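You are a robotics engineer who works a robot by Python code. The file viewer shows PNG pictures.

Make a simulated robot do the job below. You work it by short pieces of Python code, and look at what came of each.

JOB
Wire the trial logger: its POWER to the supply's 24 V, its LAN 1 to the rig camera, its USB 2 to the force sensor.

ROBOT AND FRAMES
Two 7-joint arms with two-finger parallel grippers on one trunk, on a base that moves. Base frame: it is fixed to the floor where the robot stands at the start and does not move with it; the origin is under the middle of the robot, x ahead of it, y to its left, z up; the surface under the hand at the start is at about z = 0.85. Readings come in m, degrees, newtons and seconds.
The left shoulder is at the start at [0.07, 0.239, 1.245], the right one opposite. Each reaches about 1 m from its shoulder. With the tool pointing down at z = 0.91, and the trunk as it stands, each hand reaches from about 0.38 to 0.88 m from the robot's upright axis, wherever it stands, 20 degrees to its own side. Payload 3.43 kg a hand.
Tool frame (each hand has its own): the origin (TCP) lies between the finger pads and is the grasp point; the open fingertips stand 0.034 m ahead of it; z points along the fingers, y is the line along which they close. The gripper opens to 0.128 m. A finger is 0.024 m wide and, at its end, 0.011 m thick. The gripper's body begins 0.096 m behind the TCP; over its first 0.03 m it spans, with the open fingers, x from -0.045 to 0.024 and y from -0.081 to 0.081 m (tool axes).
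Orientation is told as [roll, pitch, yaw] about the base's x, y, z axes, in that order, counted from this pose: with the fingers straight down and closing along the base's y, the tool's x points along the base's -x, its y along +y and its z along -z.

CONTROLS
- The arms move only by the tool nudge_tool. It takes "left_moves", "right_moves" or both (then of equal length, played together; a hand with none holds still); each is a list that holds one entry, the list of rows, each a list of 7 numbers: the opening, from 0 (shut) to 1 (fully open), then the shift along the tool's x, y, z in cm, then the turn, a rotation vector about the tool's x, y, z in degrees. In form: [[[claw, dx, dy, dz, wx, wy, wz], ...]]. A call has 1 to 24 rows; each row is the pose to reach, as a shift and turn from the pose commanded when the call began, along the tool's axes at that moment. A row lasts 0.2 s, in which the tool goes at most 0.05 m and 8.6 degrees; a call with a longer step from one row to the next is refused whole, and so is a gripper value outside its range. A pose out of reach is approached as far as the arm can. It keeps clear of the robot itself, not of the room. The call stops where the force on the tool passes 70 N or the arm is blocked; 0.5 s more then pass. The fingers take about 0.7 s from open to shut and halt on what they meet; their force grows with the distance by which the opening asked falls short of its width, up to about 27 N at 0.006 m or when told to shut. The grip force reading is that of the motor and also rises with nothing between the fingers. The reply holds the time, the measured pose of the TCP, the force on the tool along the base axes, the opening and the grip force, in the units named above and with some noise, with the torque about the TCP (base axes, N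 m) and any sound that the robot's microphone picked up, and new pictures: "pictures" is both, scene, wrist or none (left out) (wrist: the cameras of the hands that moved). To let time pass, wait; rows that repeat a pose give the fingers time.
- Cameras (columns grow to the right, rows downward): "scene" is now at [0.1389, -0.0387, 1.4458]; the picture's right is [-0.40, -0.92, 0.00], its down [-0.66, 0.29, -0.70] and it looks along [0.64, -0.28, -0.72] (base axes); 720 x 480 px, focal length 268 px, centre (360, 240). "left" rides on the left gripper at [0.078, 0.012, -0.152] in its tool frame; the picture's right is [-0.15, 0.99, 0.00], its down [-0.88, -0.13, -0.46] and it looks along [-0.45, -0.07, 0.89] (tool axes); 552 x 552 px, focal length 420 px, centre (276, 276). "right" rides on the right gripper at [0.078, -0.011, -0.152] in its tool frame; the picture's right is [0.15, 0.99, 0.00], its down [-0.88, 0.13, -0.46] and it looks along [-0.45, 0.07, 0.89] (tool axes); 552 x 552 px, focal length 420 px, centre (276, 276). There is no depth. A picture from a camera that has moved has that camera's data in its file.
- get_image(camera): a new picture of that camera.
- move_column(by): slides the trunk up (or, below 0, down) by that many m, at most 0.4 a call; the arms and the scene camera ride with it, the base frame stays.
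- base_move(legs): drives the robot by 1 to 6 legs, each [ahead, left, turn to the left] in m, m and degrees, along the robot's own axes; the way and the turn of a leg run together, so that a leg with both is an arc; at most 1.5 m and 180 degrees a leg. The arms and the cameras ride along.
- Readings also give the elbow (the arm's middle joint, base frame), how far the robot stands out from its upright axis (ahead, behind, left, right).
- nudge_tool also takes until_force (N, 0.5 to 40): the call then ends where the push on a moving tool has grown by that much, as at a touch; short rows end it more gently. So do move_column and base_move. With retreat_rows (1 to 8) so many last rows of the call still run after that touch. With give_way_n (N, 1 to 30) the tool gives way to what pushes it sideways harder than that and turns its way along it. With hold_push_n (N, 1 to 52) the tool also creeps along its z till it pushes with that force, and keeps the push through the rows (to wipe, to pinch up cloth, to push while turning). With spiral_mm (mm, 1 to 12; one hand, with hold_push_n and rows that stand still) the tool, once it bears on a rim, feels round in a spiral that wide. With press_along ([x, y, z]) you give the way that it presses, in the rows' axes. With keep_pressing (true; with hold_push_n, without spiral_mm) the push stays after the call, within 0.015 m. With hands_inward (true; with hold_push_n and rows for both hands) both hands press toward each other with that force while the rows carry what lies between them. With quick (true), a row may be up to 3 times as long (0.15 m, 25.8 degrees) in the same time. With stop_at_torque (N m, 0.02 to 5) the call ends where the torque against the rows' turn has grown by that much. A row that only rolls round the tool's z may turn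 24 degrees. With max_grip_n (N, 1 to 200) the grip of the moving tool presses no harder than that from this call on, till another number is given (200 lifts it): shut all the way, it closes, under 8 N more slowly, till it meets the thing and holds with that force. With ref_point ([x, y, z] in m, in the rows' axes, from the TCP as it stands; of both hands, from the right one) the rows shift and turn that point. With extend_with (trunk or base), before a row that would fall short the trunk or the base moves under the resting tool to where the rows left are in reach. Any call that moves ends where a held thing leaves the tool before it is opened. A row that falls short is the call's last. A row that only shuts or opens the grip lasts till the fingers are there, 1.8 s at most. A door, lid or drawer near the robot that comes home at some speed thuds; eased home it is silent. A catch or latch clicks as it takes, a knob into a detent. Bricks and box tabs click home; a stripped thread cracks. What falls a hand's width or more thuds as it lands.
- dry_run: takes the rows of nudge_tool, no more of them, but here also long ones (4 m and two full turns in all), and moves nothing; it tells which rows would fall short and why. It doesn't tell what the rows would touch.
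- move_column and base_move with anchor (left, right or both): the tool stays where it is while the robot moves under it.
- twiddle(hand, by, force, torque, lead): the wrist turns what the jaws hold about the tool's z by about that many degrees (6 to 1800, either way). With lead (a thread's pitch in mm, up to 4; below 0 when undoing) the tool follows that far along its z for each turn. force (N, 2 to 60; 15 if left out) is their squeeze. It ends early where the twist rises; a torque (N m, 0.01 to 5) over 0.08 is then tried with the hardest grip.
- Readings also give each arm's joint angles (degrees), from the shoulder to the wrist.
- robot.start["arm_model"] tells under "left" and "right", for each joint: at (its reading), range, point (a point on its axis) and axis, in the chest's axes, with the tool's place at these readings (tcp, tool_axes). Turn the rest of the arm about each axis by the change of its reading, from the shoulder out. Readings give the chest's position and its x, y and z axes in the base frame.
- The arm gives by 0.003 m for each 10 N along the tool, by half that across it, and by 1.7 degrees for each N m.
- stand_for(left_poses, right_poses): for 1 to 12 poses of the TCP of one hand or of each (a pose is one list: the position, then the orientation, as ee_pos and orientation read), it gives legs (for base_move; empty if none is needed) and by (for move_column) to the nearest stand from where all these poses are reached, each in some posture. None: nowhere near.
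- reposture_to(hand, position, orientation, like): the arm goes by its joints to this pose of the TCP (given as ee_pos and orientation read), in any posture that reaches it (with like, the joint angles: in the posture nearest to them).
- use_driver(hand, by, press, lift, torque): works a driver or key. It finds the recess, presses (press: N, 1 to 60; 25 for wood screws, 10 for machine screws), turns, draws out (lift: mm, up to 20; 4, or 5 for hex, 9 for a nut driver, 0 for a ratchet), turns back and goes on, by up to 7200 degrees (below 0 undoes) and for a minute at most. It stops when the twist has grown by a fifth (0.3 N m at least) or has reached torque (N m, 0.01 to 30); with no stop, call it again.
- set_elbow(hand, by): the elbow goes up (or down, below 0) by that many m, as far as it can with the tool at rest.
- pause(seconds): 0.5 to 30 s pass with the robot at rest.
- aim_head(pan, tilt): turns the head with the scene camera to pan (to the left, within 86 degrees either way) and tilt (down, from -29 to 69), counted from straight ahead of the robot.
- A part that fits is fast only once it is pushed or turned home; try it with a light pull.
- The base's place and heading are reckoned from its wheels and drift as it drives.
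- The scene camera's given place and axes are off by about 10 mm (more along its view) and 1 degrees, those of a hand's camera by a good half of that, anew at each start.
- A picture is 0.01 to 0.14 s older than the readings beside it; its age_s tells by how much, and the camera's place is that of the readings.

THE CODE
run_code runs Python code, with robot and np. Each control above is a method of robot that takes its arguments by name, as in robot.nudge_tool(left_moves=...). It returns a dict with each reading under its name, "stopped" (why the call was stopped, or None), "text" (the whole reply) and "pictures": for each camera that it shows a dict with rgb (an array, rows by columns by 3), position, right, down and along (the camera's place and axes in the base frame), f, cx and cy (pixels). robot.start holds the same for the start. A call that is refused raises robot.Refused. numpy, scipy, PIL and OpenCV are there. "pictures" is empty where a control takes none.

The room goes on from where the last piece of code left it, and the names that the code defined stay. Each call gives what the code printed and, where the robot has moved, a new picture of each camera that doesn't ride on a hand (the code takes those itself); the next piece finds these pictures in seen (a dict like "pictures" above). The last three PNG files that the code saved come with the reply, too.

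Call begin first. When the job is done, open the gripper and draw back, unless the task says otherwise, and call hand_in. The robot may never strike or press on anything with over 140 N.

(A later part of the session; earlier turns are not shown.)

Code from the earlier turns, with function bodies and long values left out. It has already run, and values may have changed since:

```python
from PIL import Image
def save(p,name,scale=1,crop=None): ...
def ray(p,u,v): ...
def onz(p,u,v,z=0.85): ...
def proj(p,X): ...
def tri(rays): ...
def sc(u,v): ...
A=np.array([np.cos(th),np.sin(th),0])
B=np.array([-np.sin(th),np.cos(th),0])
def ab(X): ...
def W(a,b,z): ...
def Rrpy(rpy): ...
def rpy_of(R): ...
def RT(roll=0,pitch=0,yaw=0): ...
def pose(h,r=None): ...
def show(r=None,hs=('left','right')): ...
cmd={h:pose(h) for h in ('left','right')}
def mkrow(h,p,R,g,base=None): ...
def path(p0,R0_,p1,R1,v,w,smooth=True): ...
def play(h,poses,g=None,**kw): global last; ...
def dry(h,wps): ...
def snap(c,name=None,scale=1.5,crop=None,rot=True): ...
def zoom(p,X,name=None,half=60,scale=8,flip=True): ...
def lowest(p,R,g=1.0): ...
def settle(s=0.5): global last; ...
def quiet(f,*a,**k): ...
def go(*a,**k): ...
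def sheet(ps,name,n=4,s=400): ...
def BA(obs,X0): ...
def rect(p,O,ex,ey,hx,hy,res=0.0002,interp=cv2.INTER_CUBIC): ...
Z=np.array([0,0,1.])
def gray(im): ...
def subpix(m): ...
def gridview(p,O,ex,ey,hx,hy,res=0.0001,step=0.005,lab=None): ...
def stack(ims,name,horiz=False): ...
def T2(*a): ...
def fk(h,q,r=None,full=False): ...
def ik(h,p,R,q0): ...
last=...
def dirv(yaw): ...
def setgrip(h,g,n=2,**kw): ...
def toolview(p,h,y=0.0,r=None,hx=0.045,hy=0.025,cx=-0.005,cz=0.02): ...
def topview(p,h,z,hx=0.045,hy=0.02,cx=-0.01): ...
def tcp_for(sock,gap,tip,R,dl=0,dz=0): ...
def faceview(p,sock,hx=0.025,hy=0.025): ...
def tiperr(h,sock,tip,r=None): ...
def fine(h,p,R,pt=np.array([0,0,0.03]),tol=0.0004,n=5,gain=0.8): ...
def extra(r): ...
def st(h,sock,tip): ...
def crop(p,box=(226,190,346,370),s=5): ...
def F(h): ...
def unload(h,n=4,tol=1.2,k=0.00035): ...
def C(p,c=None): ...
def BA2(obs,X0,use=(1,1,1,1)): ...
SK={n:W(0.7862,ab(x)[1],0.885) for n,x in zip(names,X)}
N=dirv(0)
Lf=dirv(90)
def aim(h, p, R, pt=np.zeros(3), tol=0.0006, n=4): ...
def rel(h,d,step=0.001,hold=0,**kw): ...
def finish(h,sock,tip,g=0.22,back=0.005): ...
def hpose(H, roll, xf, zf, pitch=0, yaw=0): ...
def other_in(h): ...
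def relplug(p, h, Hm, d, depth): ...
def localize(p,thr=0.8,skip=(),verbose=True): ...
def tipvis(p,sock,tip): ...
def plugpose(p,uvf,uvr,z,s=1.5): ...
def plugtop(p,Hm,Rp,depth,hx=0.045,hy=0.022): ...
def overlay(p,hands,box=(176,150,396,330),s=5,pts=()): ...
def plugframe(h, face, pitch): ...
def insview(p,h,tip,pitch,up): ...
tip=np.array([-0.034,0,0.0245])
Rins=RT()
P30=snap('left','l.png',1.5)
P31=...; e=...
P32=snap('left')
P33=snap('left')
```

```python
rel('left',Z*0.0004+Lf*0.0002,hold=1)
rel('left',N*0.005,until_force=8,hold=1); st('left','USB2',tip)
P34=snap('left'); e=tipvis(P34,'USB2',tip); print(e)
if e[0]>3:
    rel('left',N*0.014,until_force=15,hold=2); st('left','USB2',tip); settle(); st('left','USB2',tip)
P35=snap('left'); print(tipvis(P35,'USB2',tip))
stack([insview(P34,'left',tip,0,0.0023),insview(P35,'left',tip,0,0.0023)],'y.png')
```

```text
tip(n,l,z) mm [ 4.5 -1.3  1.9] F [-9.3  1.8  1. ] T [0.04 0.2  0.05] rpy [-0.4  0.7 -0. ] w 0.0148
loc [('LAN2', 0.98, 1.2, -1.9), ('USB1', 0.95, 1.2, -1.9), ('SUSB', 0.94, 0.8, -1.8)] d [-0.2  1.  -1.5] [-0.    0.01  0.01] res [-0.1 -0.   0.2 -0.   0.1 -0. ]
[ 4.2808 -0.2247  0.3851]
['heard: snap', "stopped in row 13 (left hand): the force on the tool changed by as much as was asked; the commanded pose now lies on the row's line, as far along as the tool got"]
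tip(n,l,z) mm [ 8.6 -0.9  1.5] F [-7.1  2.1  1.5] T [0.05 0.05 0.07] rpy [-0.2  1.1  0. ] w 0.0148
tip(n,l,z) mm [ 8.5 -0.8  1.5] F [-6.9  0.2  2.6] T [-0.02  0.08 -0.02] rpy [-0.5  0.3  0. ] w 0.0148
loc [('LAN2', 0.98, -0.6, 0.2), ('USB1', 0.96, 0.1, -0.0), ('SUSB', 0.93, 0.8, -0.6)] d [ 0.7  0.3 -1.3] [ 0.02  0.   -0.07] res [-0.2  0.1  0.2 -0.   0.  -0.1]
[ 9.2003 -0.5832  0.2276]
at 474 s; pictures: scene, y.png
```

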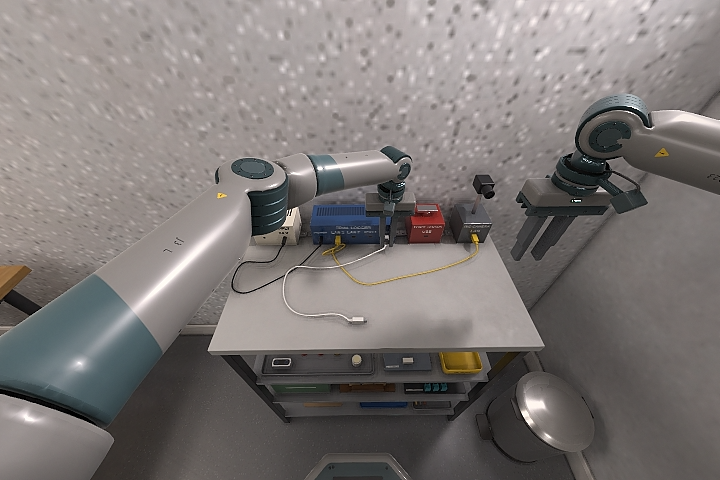

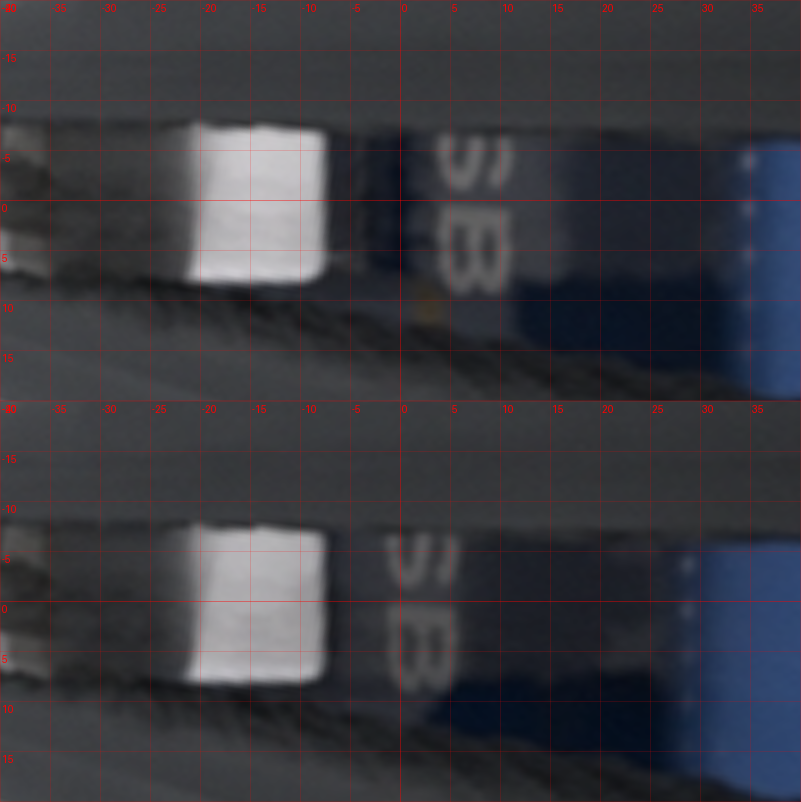

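```python
finish('left','USB2',tip,g=0.23)
P36=snap('left','l.png',1.5)
go('left',W(0.64,-0.05,1.0),RT(0,0,-40))
go('left',W(0.525,-0.045,0.95),RT(0,0,-100)); settle()
P37=snap('left','l2.png',1.5)
gridview(P37,W(0.52,-0.005,0.865),-B,-A,0.06,0.04).save('y.png')
```

```text
pull: tip(n,l,z) mm [ 9.  -2.7 -0.5] F [ 0.8 -1.6  1.9] T [-0.03 -0.12 -0.07] rpy [-0.6 -0.1 -0.2] w 0.0148
repush: tip(n,l,z) mm [ 8.9 -2.6 -0.7] F [-7.3 -1.   3.6] T [-0.04 -0.   -0.03] rpy [-0.6  0.4 -0.1] w 0.0148
tip(n,l,z) mm [ 8.9 -2.6 -0.6] F [-4.  -2.4  0.9] T [-0.04  0.05 -0.02] rpy [-0.6  0.4 -0.1] w 0.0148
at 488 s; pictures: scene, l.png, l2.png, y.png
```

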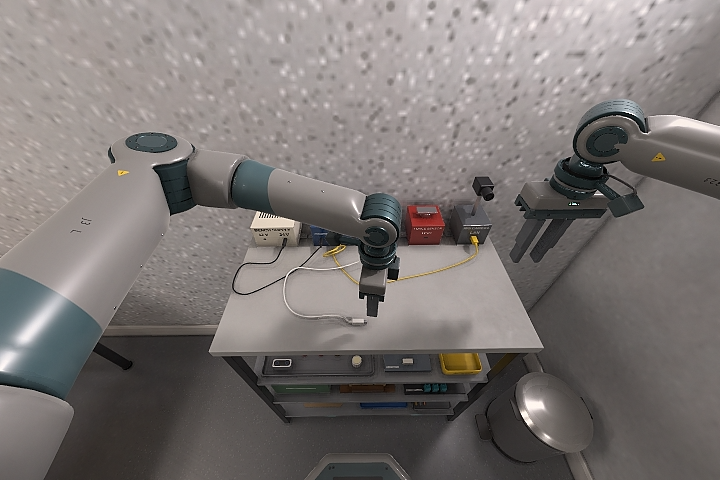

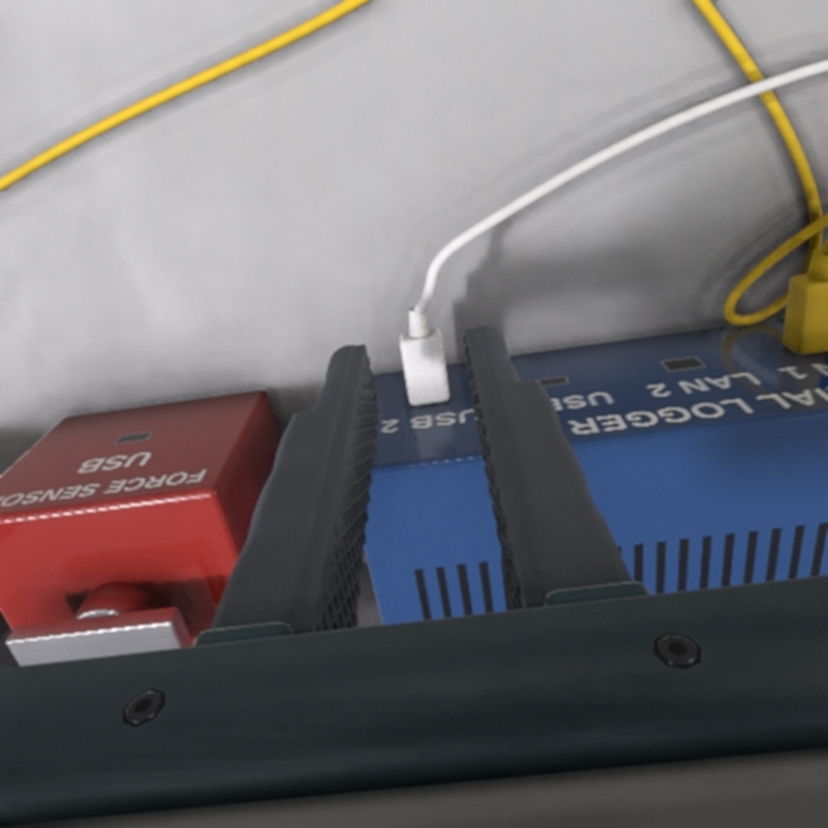

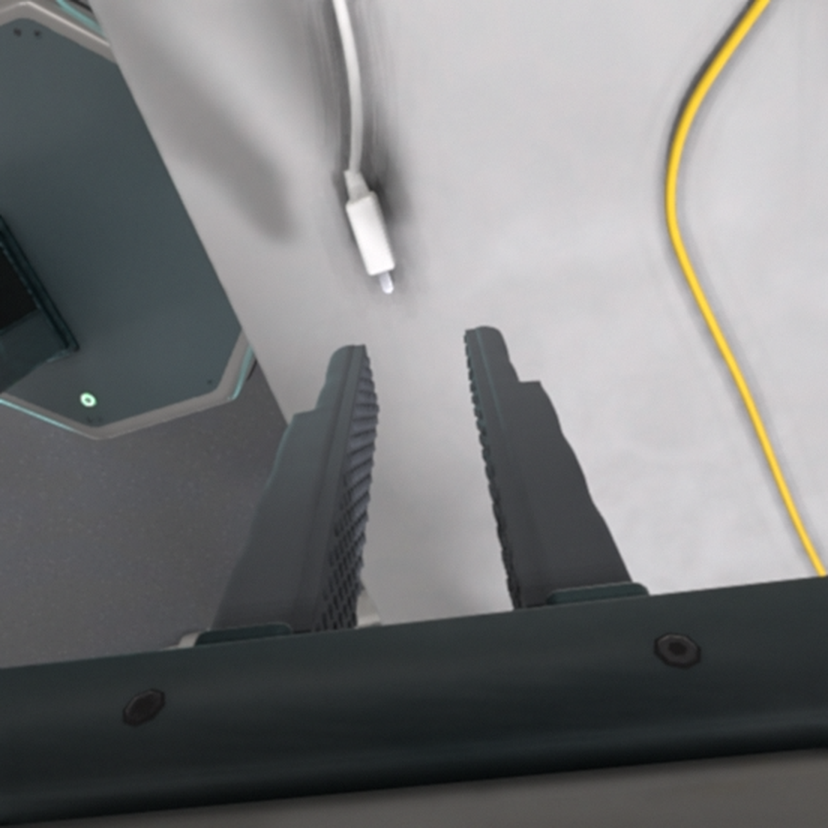

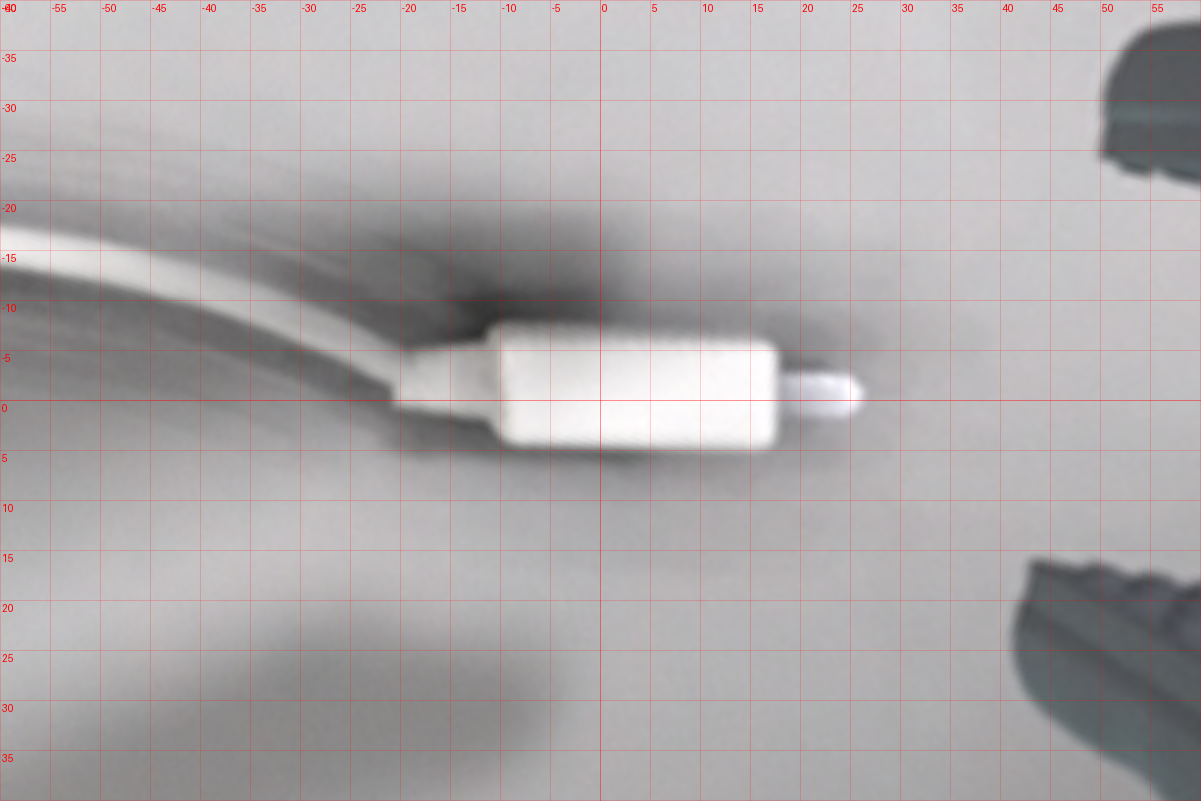

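```python
yw=-91.3; fb=W(0.5203,-0.0227,0.858); Rw=RT(0,0,yw); gp=fb+dirv(yw)*0.0035
go('left',np.r_[gp[:2],0.908],Rw,v=0.012)
rel('left',-Z*0.016,step=0.006)
rel('left',-Z*0.012,until_force=2.5); rel('left',Z*0.001); settle(); show(hs=['left'])
P38=snap('left'); topview(P38,'left',0.0197,cx=0.01).save('y.png')
```

```text
["stopped in row 11 (left hand): the force on the tool changed by as much as was asked; the commanded pose now lies on the row's line, as far along as the tool got"]
left abz [ 0.5196 -0.0261  0.8842] rpy [  0.1   0.3 -91.6] F [ 0.1  0.5 -0.4] T [-0.04 -0.04 -0.01] w 0.0298 gf 0.0 q [85.4, 11.9, -109.1, 110.2, 78.2, -73.2, 9.6] elb [0.5457 0.2929 1.2291]
at 494 s; pictures: scene, y.png
```

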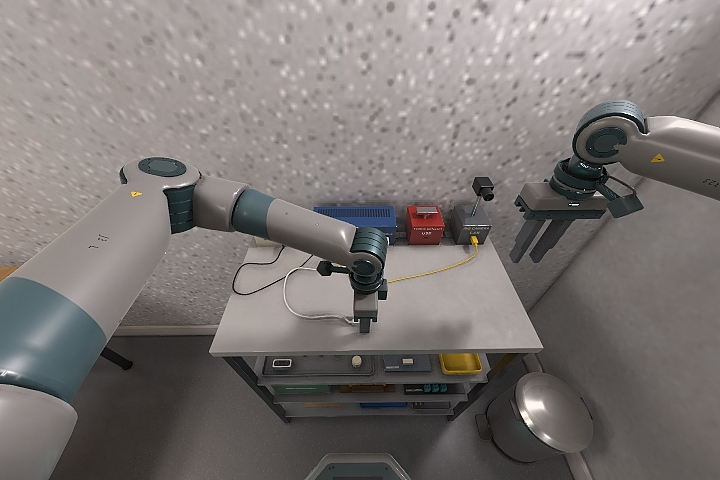

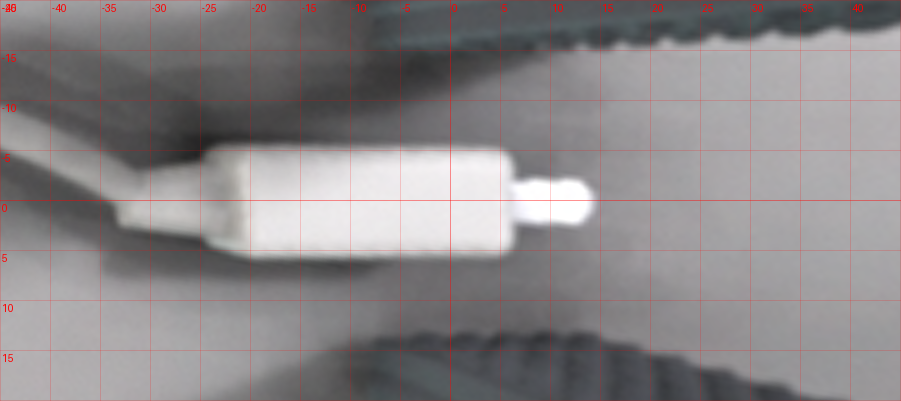

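```python
extra(setgrip('left',0.0)); show(hs=['left'])
pg,Rg=pose('left')
go('left',pg+Z*0.06,v=0.012,floor=0.84); settle()
gf=np.array([0.0036,0,0.027]); H=W(0.65,-0.14,0.96)
pG,RG=hpose(H,-45,gf[0],gf[2])
go('left',W(0.57,-0.10,0.98),RT(0,0,-50),v=0.02)
go('left',W(0.64,-0.13,0.985),RT(-15,0,0),v=0.02)
go('left',pG,RG,v=0.02); settle()
pg,Rg=pose('left'); Hm=pg+Rg@gf
pR,RR=hpose(Hm,45,-0.0245,0.0245)
go('right',pR-RR[:,2]*0.12,RR,g=0.26)
go('right',pR-RR[:,2]*0.035,RR,v=0.015); settle(); show()
a1=snap('right'); a2=snap('left'); sheet([a1,a2],'c.png',2,800)
pg,Rg=pose('left'); Hm=pg+Rg@gf
stack([relplug(a1,'right',Hm,N,0.005),topview(a2,'left',0.0197,cx=0.01)],'y.png')
```

```text
left abz [ 0.519  -0.0261  0.8854] rpy [  0.    0.3 -91.6] F [ 0.  -0.9 -0.2] T [-0.02 -0.02  0.04] w 0.0098 gf 27.1 q [85.3, 11.9, -109.1, 110.1, 78.2, -73.2, 9.5] elb [0.5451 0.2965 1.2286]
left abz [ 0.651  -0.1196  0.9801] rpy [-45.    0.3   0. ] F [-0.6  0.2 -0.5] T [-0.01 -0.01  0.05] w 0.0097 gf 26.9 q [73.9, 21.0, -86.0, 93.8, 91.8, -46.7, 65.8] elb [0.518  0.3595 1.1636]
right abz [ 0.6213 -0.1786  1.0023] rpy [45.4  0.   0. ] F [-0.   0.9 -0.1] T [ 0.02  0.04 -0.01] w 0.0329 gf 0.0 q [71.4, 55.8, -80.3, 105.7, -67.1, 55.2, -143.0] elb [ 0.3724 -0.5793  1.1933]
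at 510 s; pictures: scene, c.png, y.png
```

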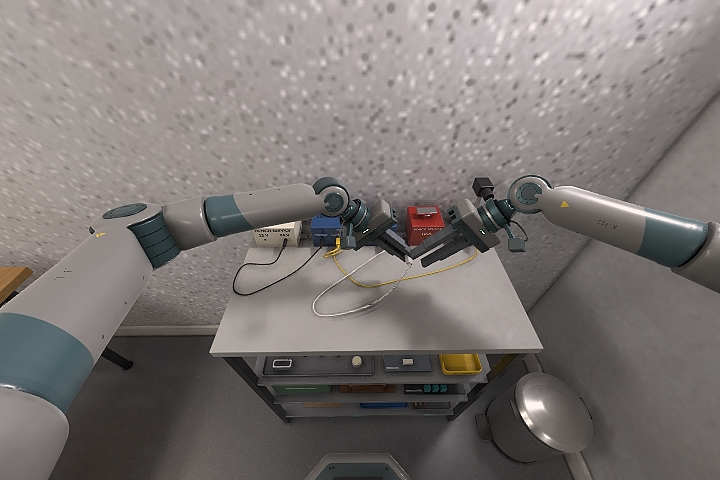

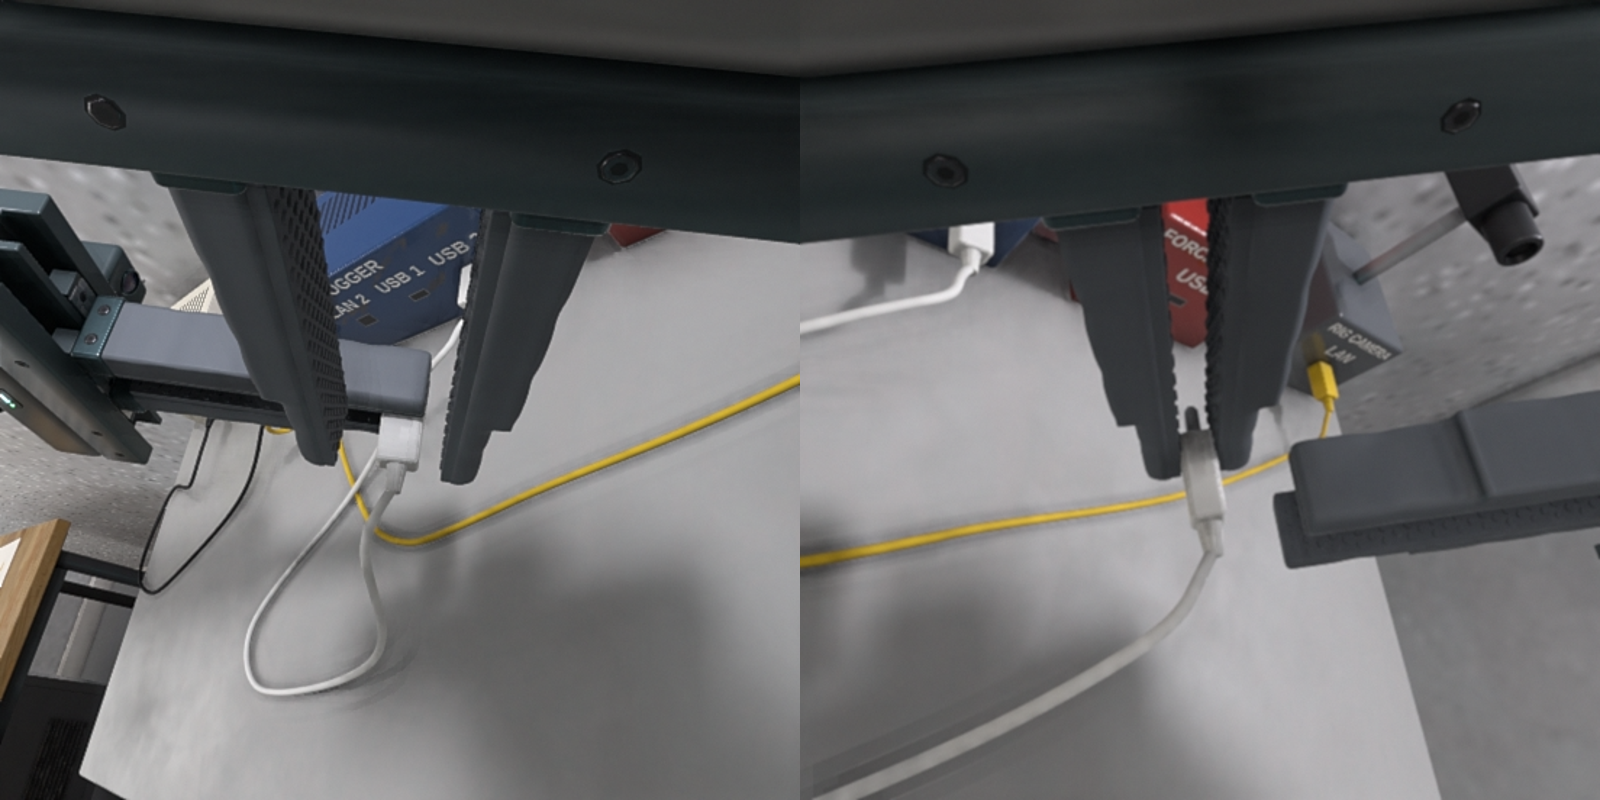

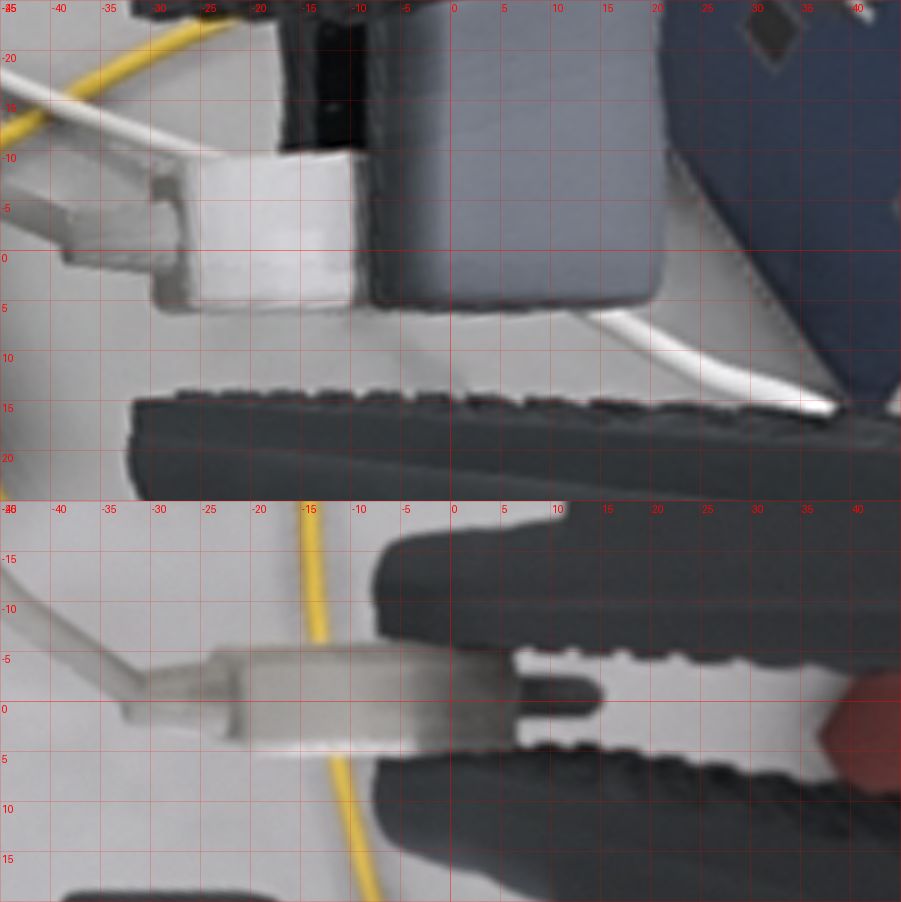

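```python
pR,RR=hpose(Hm,45,-0.0245,0.0245)
go('right',pR,RR,v=0.004,until_force=4); settle(); show()
a1=snap('right'); a2=snap('left')
pr,Rr=pose('right'); pg,Rg=pose('left'); face=Rr.T@(pg+Rg@gf-pr); print(face)
stack([topview(a1,'right',face[2]-0.005,cx=0,hy=0.025),topview(a2,'left',0.0197,cx=0.01)],'y.png')
```

```text
left abz [ 0.651  -0.1196  0.9801] rpy [-45.    0.3   0.1] F [-0.   0.1 -0.6] T [-0.   -0.02  0.03] w 0.0097 gf 27.2 q [74.1, 21.0, -85.9, 93.9, 91.9, -46.9, 66.0] elb [0.5188 0.3605 1.1619]
right abz [ 0.6237 -0.1572  0.9786] rpy [45.   0.1 -0.1] F [ 0.4 -0.3  0.8] T [-0.    0.03 -0.04] w 0.0329 gf 0.0 q [71.5, 53.1, -83.4, 105.0, -69.2, 52.1, -141.8] elb [ 0.387  -0.5642  1.187 ]
[-0.0236  0.0007  0.0255]
at 513 s; pictures: scene, y.png
```

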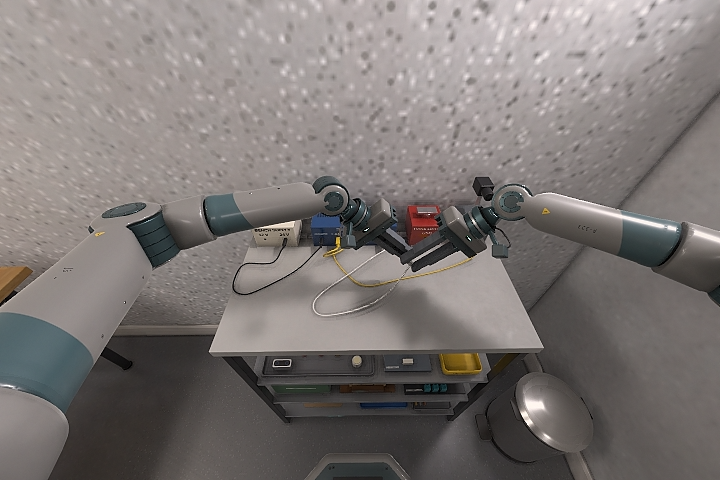

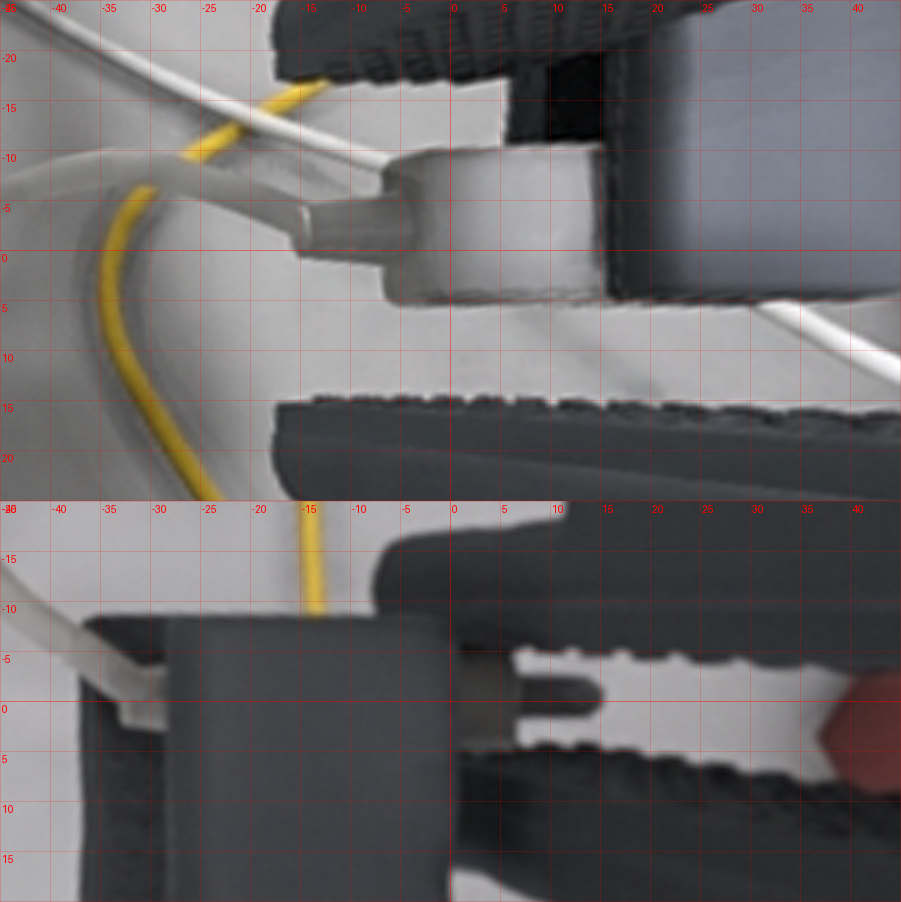

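```python
rel('right',Rr@np.array([-0.0004,0.0009,0.001]),hold=1,until_force=4)
extra(setgrip('right',0.15,2)); extra(setgrip('right',0.0)); settle(); show()
a2=snap('left')
pr,Rr=pose('right'); pg,Rg=pose('left'); face=Rr.T@(pg+Rg@gf-pr); print(face)
v=[topview(a2,'left',0.0197,cx=0.01)]
if 0.013<last['right_grip_width']<0.017:
    cmd['left']=pose('left'); extra(setgrip('left',0.25,3))
    go('left',pg-Rg[:,2]*0.05+N*0.004,Rg,v=0.01); settle(); show()
    a3=snap('right'); a4=snap('left')
    pt,Rt=pose('right')
    v+=[topview(a3,'right',face[2]-0.005,cx=0,hy=0.02),toolview(a4,'right',cx=0,cz=0.026,hy=0.02)]
stack(v,'y.png')
```

```text
left abz [ 0.6511 -0.1196  0.98  ] rpy [-45.1   0.4   0. ] F [ 0.  -0.3 -0.7] T [-0.04  0.02  0.02] w 0.0097 gf 26.7 q [74.0, 21.1, -85.9, 93.9, 91.9, -46.8, 66.0] elb [0.5232 0.3605 1.1588]
right abz [ 0.6237 -0.1549  0.9778] rpy [44.6 -0.4  0.1] F [-0.4  0.6  0.4] T [ 0.09 -0.07 -0.02] w 0.0149 gf 26.8 q [71.6, 53.0, -83.5, 105.3, -69.8, 51.9, -141.3] elb [ 0.3897 -0.5665  1.1847]
[-0.0236 -0.0004  0.0234]
left abz [ 0.6563 -0.0844  1.0153] rpy [-45.    0.5   0.1] F [-0.7  0.8 -0.5] T [-0.01  0.01  0.  ] w 0.0317 gf 0.0 q [76.2, 25.3, -83.4, 96.7, 95.5, -50.1, 64.6] elb [0.5101 0.3915 1.1797]
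right abz [ 0.6238 -0.1547  0.9777] rpy [44.5 -0.2  0.1] F [ 0.4  0.1 -0.6] T [0.   0.02 0.03] w 0.0149 gf 26.5 q [71.7, 53.0, -83.6, 105.3, -69.9, 52.0, -141.2] elb [ 0.3855 -0.563   1.1869]
at 519 s; pictures: scene, y.png
```

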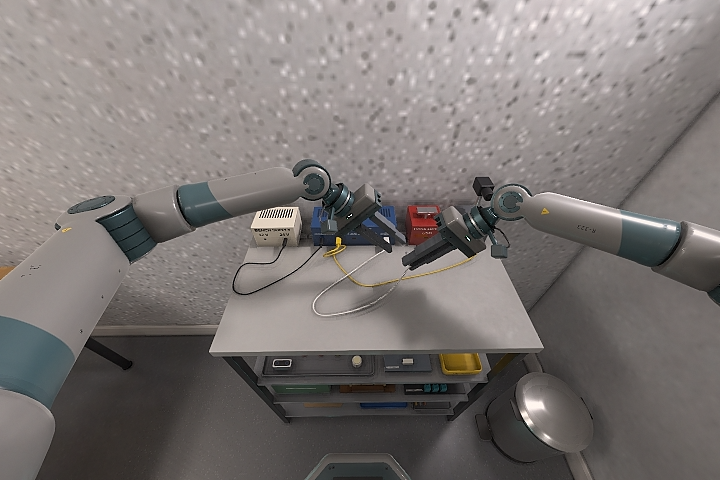

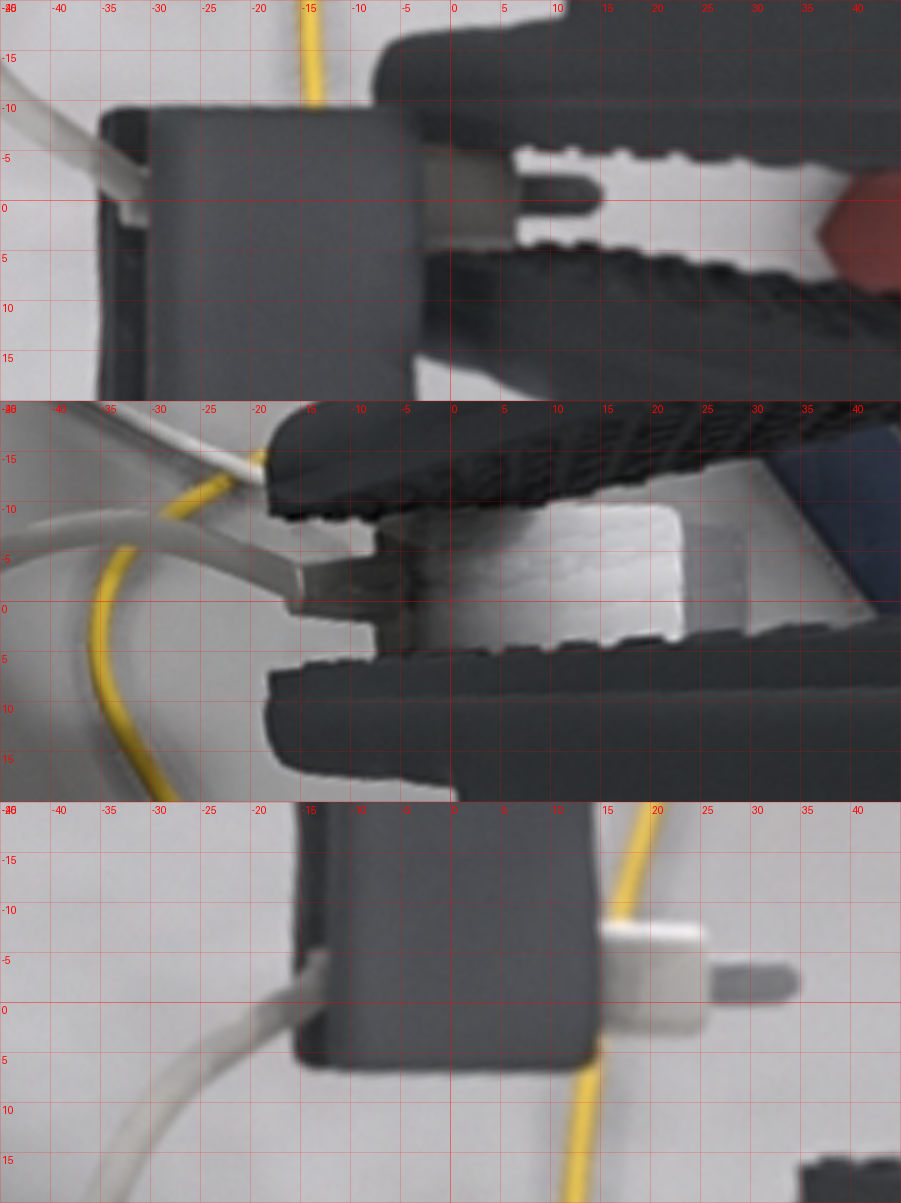

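```python
go('left',W(0.60,0.08,1.06),RT(-20,0,0))
go('left',W(0.56,0.20,1.08),RT(0,0,0))
tip=np.array([-0.0335,0.0018,0.025]); Rins=RT()
go('right',W(0.68,-0.21,0.95),Rins,v=0.02)
go('right',tcp_for('SUSB',0.030,tip,Rins),Rins,v=0.015)
go('right',tcp_for('SUSB',0.014,tip,Rins),Rins,v=0.006); settle(); st('right','SUSB',tip); show(hs=['right'])
Q23=snap('right','r1.png',1.5); print(tipvis(Q23,'SUSB',tip))
stack([insview(Q23,'right',tip,0,0.0023),faceview(Q23,'SUSB')],'y.png',True)
```

```text
tip(n,l,z) mm [-14.4  -1.4  -0.9] F [ 0.8 -0.1 -0.2] T [-0.04  0.02  0.01] rpy [-0.2 -0.2 -0.2] w 0.0148
right abz [ 0.7382 -0.2253  0.909 ] rpy [-0.2 -0.2 -0.2] F [ 0.8 -0.1 -0.2] T [-0.04  0.02  0.01] w 0.0148 gf 27.3 q [82.8, 32.5, -99.1, 80.2, -94.4, 76.1, -131.3] elb [ 0.493  -0.4454  1.2286]
loc [('SUSB', 0.8, -0.1, 2.3)] d [ 1.  -0.   0.8] [ 0.   -0.02 -0.  ] res [-0.   0.1]
[-13.3944  -1.3883  -0.1276]
at 530 s; pictures: scene, r1.png, y.png
```

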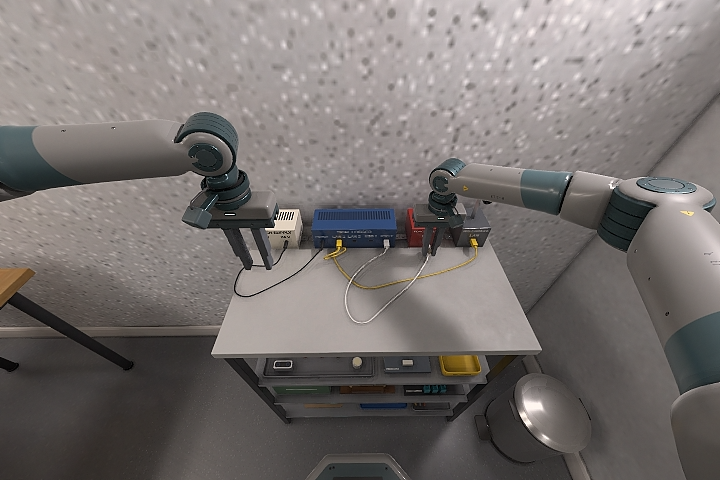

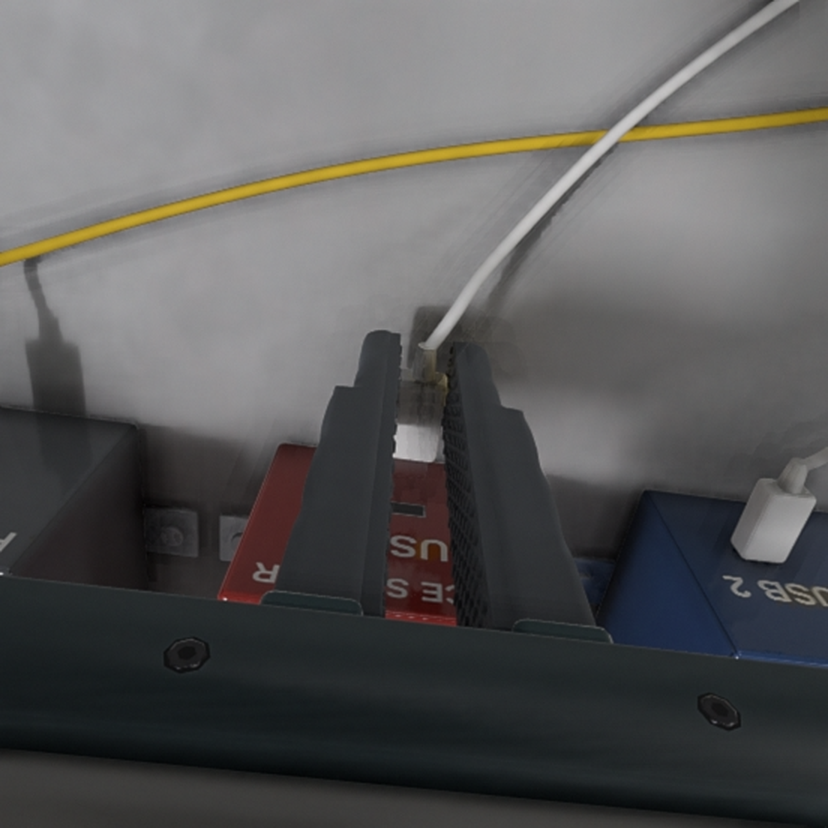

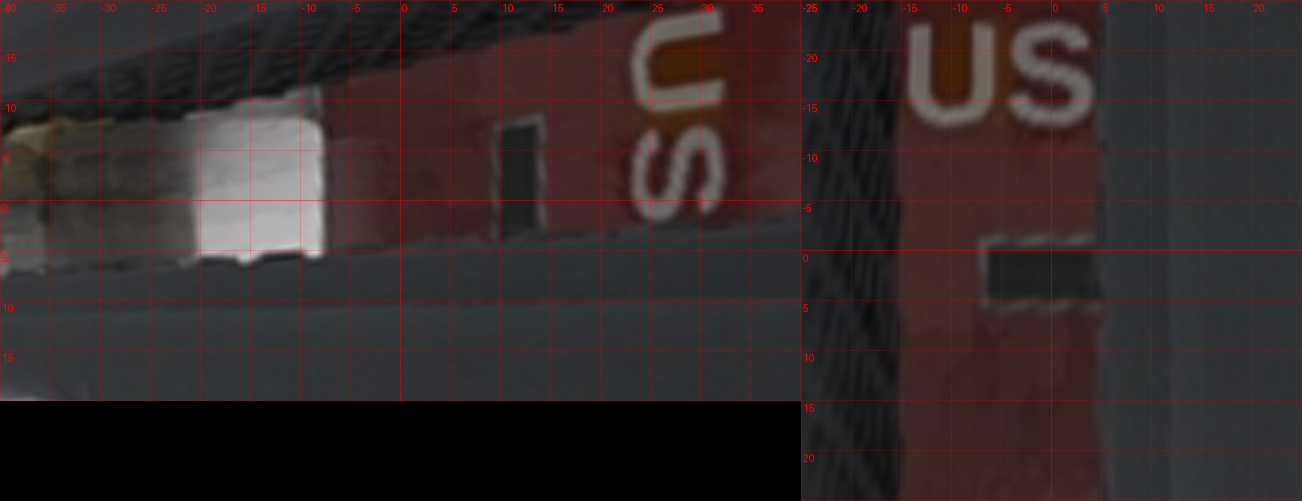

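```python
rel('right',N*0.009+Lf*0.0013+Z*0.0005,step=0.003,hold=1); settle(); st('right','SUSB',tip)
Q24=snap('right')
v=[insview(Q24,'right',tip,0,0.0023)]
rel('right',N*0.008,until_force=5); st('right','SUSB',tip)
for i in range(4):
    if F('right')[0]<-4: break
    rel('right',N*0.001,hold=3); st('right','SUSB',tip)
Q25=snap('right'); v.append(insview(Q25,'right',tip,0,0.0023)); stack(v,'y.png')
```

```text
tip(n,l,z) mm [-4.   1.1  1.1] F [ 0.6 -1.4 -0.2] T [-0.02  0.03 -0.02] rpy [-0.2 -0.2 -0.2] w 0.0148
["stopped in row 6 (right hand): the force on the tool changed by as much as was asked; the commanded pose now lies on the row's line, as far along as the tool got"]
tip(n,l,z) mm [-0.1  1.5  0.6] F [ 0.5 -0.   0.2] T [-0.01 -0.01 -0.04] rpy [-0.2 -0.2 -0.2] w 0.0148
tip(n,l,z) mm [-0.3  1.5  0.6] F [ 0.8 -0.9 -0.7] T [-0.   -0.02  0.  ] rpy [-0.2 -0.2 -0.2] w 0.0148
tip(n,l,z) mm [-0.2  0.2  0.8] F [-1.9  0.6  1.6] T [ 0.03 -0.02  0.02] rpy [-0.2 -0.3 -0.1] w 0.0148
tip(n,l,z) mm [0.3 0.6 0.6] F [-2.3 -0.2  0.5] T [ 0.03  0.04 -0.06] rpy [-0.3 -0.1 -0.3] w 0.0148
tip(n,l,z) mm [0.9 0.6 0.6] F [-3.   0.4  1.1] T [ 0.03 -0.01 -0.02] rpy [-0.3 -0.1 -0.2] w 0.0148
at 537 s; pictures: scene, y.png
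```

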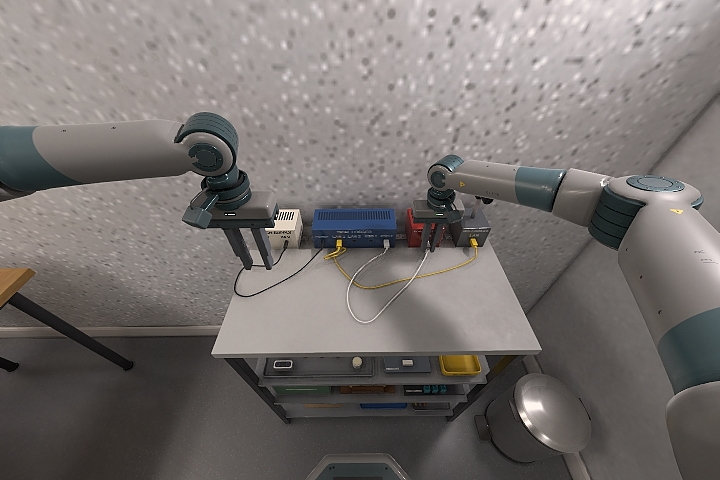

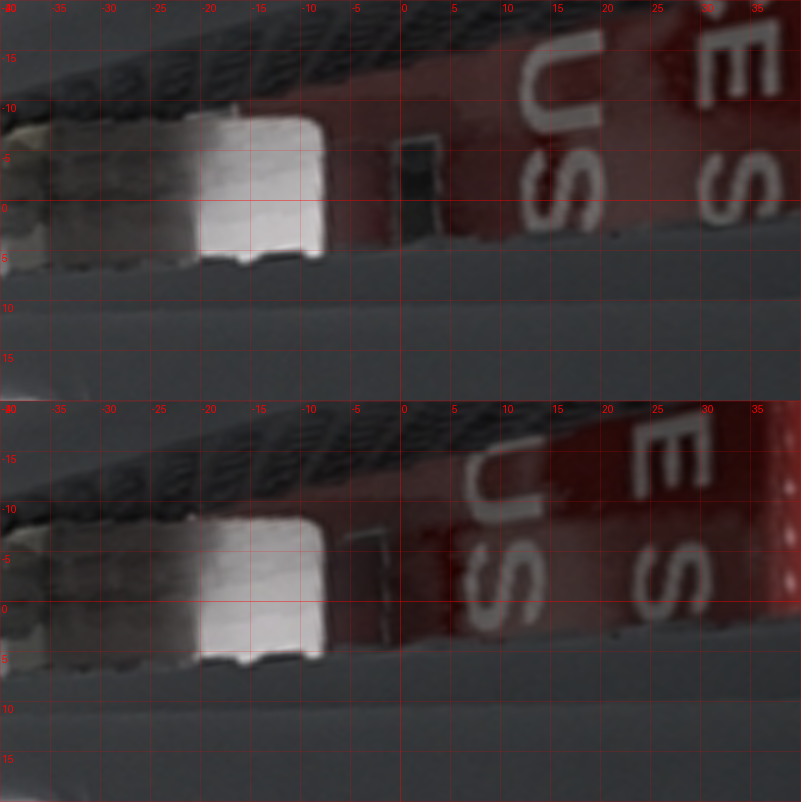

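```python
rel('right',Z*0.0003,hold=1)
rel('right',N*0.005,until_force=8,hold=1); st('right','SUSB',tip)
Q26=snap('right')
if tiperr('right','SUSB',tip)[0]>2.2:
    rel('right',N*0.014,until_force=15,hold=2); st('right','SUSB',tip); settle(); st('right','SUSB',tip)
Q27=snap('right')
stack([insview(Q26,'right',tip,0,0.0023),insview(Q27,'right',tip,0,0.0023)],'y.png')
```

```text
tip(n,l,z) mm [4.  0.2 0.6] F [-11.8  -0.1   1.7] T [-0.02  0.27 -0.04] rpy [-0.3  0.3 -0.3] w 0.0148
['heard: snap', "stopped in row 12 (right hand): the force on the tool changed by as much as was asked; the commanded pose now lies on the row's line, as far along as the tool got"]
tip(n,l,z) mm [ 8.2  0.3 -0.3] F [-5.8 -0.9  2.9] T [-0.04  0.07 -0.03] rpy [-0.6  0.9 -0.4] w 0.0148
tip(n,l,z) mm [ 8.2  0.5 -0.3] F [-5.8 -0.3  0.8] T [-0.07  0.09 -0.08] rpy [-0.1  0.3  0. ] w 0.0148
at 542 s; pictures: scene, y.png
```

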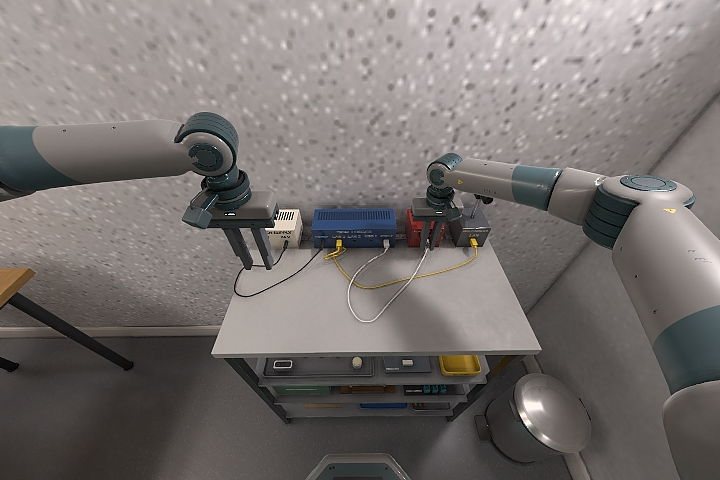

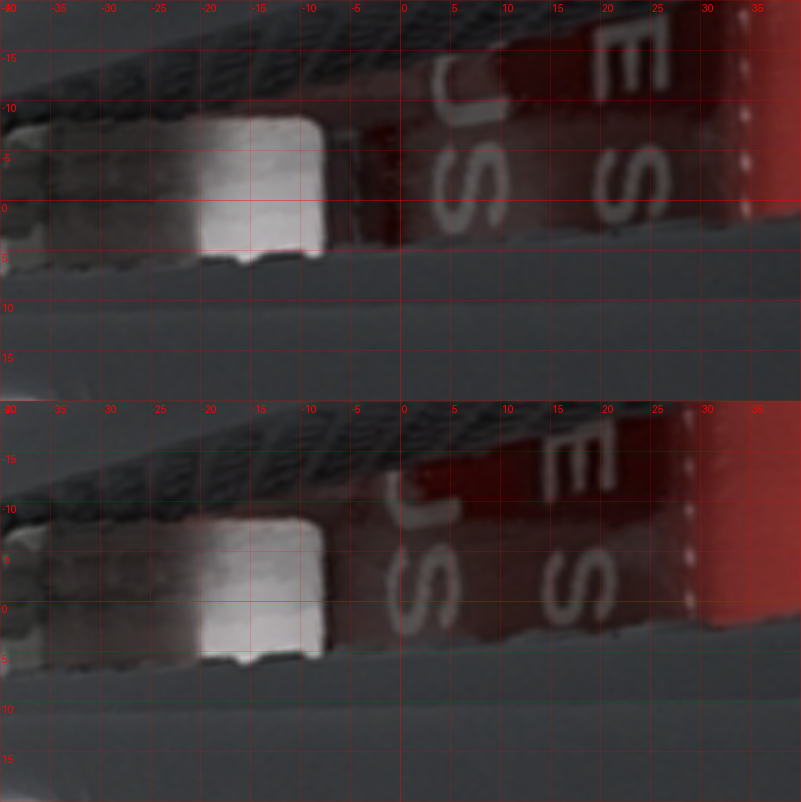

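```python
finish('right','SUSB',tip,g=0.23,back=0.015)
go('right',W(0.68,-0.20,1.05),RT(0,0,-45),g=0.7)
go('right',W(0.755,-0.225,1.05),RT(0,0,-90)); settle()
I1=snap('right','r1.png',1.5)
go('right',W(0.755,-0.11,1.03),RT(0,0,-90)); settle()
I2=snap('right')
go('right',W(0.66,-0.15,1.08),RT(0,0,-50),g=1.0)
go('right',W(0.52,-0.36,1.15),RT(0,0,0))
go('left',W(0.68,0.12,1.03),RT(0,0,-45),g=0.7)
go('left',W(0.76,0.14,1.01),RT(0,0,-90)); settle()
I3=snap('left')
go('left',W(0.76,0.03,1.01),RT(0,0,-90)); settle()
I4=snap('left')
go('left',W(0.62,0.15,1.06),RT(0,0,-30),g=1.0)
ims=[gridview(p,SK[n]-N*0.012,-Lf,-N,0.02,0.028) for p,n in ((I3,'V24'),(I4,'PWR'),(I4,'LAN1'),(I2,'USB2'),(I1,'SUSB'),(I1,'CLAN'))]
a_=stack(ims[:3],'t1.png',True); b_=stack(ims[3:],'t2.png',True); stack([a_,b_],'y.png')
go('left',W(0.62,0.08,1.0),RT(0,-35,0)); settle(); I5=snap('left')
Image.fromarray(np.asarray(I5['rgb']).astype(np.uint8)).rotate(180).resize((1104,1104),Image.BICUBIC).save('l.png')
Image.fromarray(np.asarray(I1['rgb']).astype(np.uint8)).resize((828,828),Image.BICUBIC).save('r1.png'); stack([a_,b_],'y.png')
```

```text
pull: tip(n,l,z) mm [ 8.2  0.3 -0.3] F [ 1.6 -2.4  0.4] T [-0.01 -0.05 -0.04] rpy [-0.3 -0.1 -0.3] w 0.0148
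repush: tip(n,l,z) mm [ 8.2  0.4 -0.2] F [-9.1 -4.   2.1] T [-0.09  0.09 -0.12] rpy [-0.3  0.4 -0.1] w 0.0148
tip(n,l,z) mm [ 8.3  0.4 -0.2] F [-4.3 -0.5  1.1] T [-0.02  0.08 -0.03] rpy [-0.3  0.2  0. ] w 0.0148
at 577 s; pictures: scene, l.png, r1.png, y.png
```

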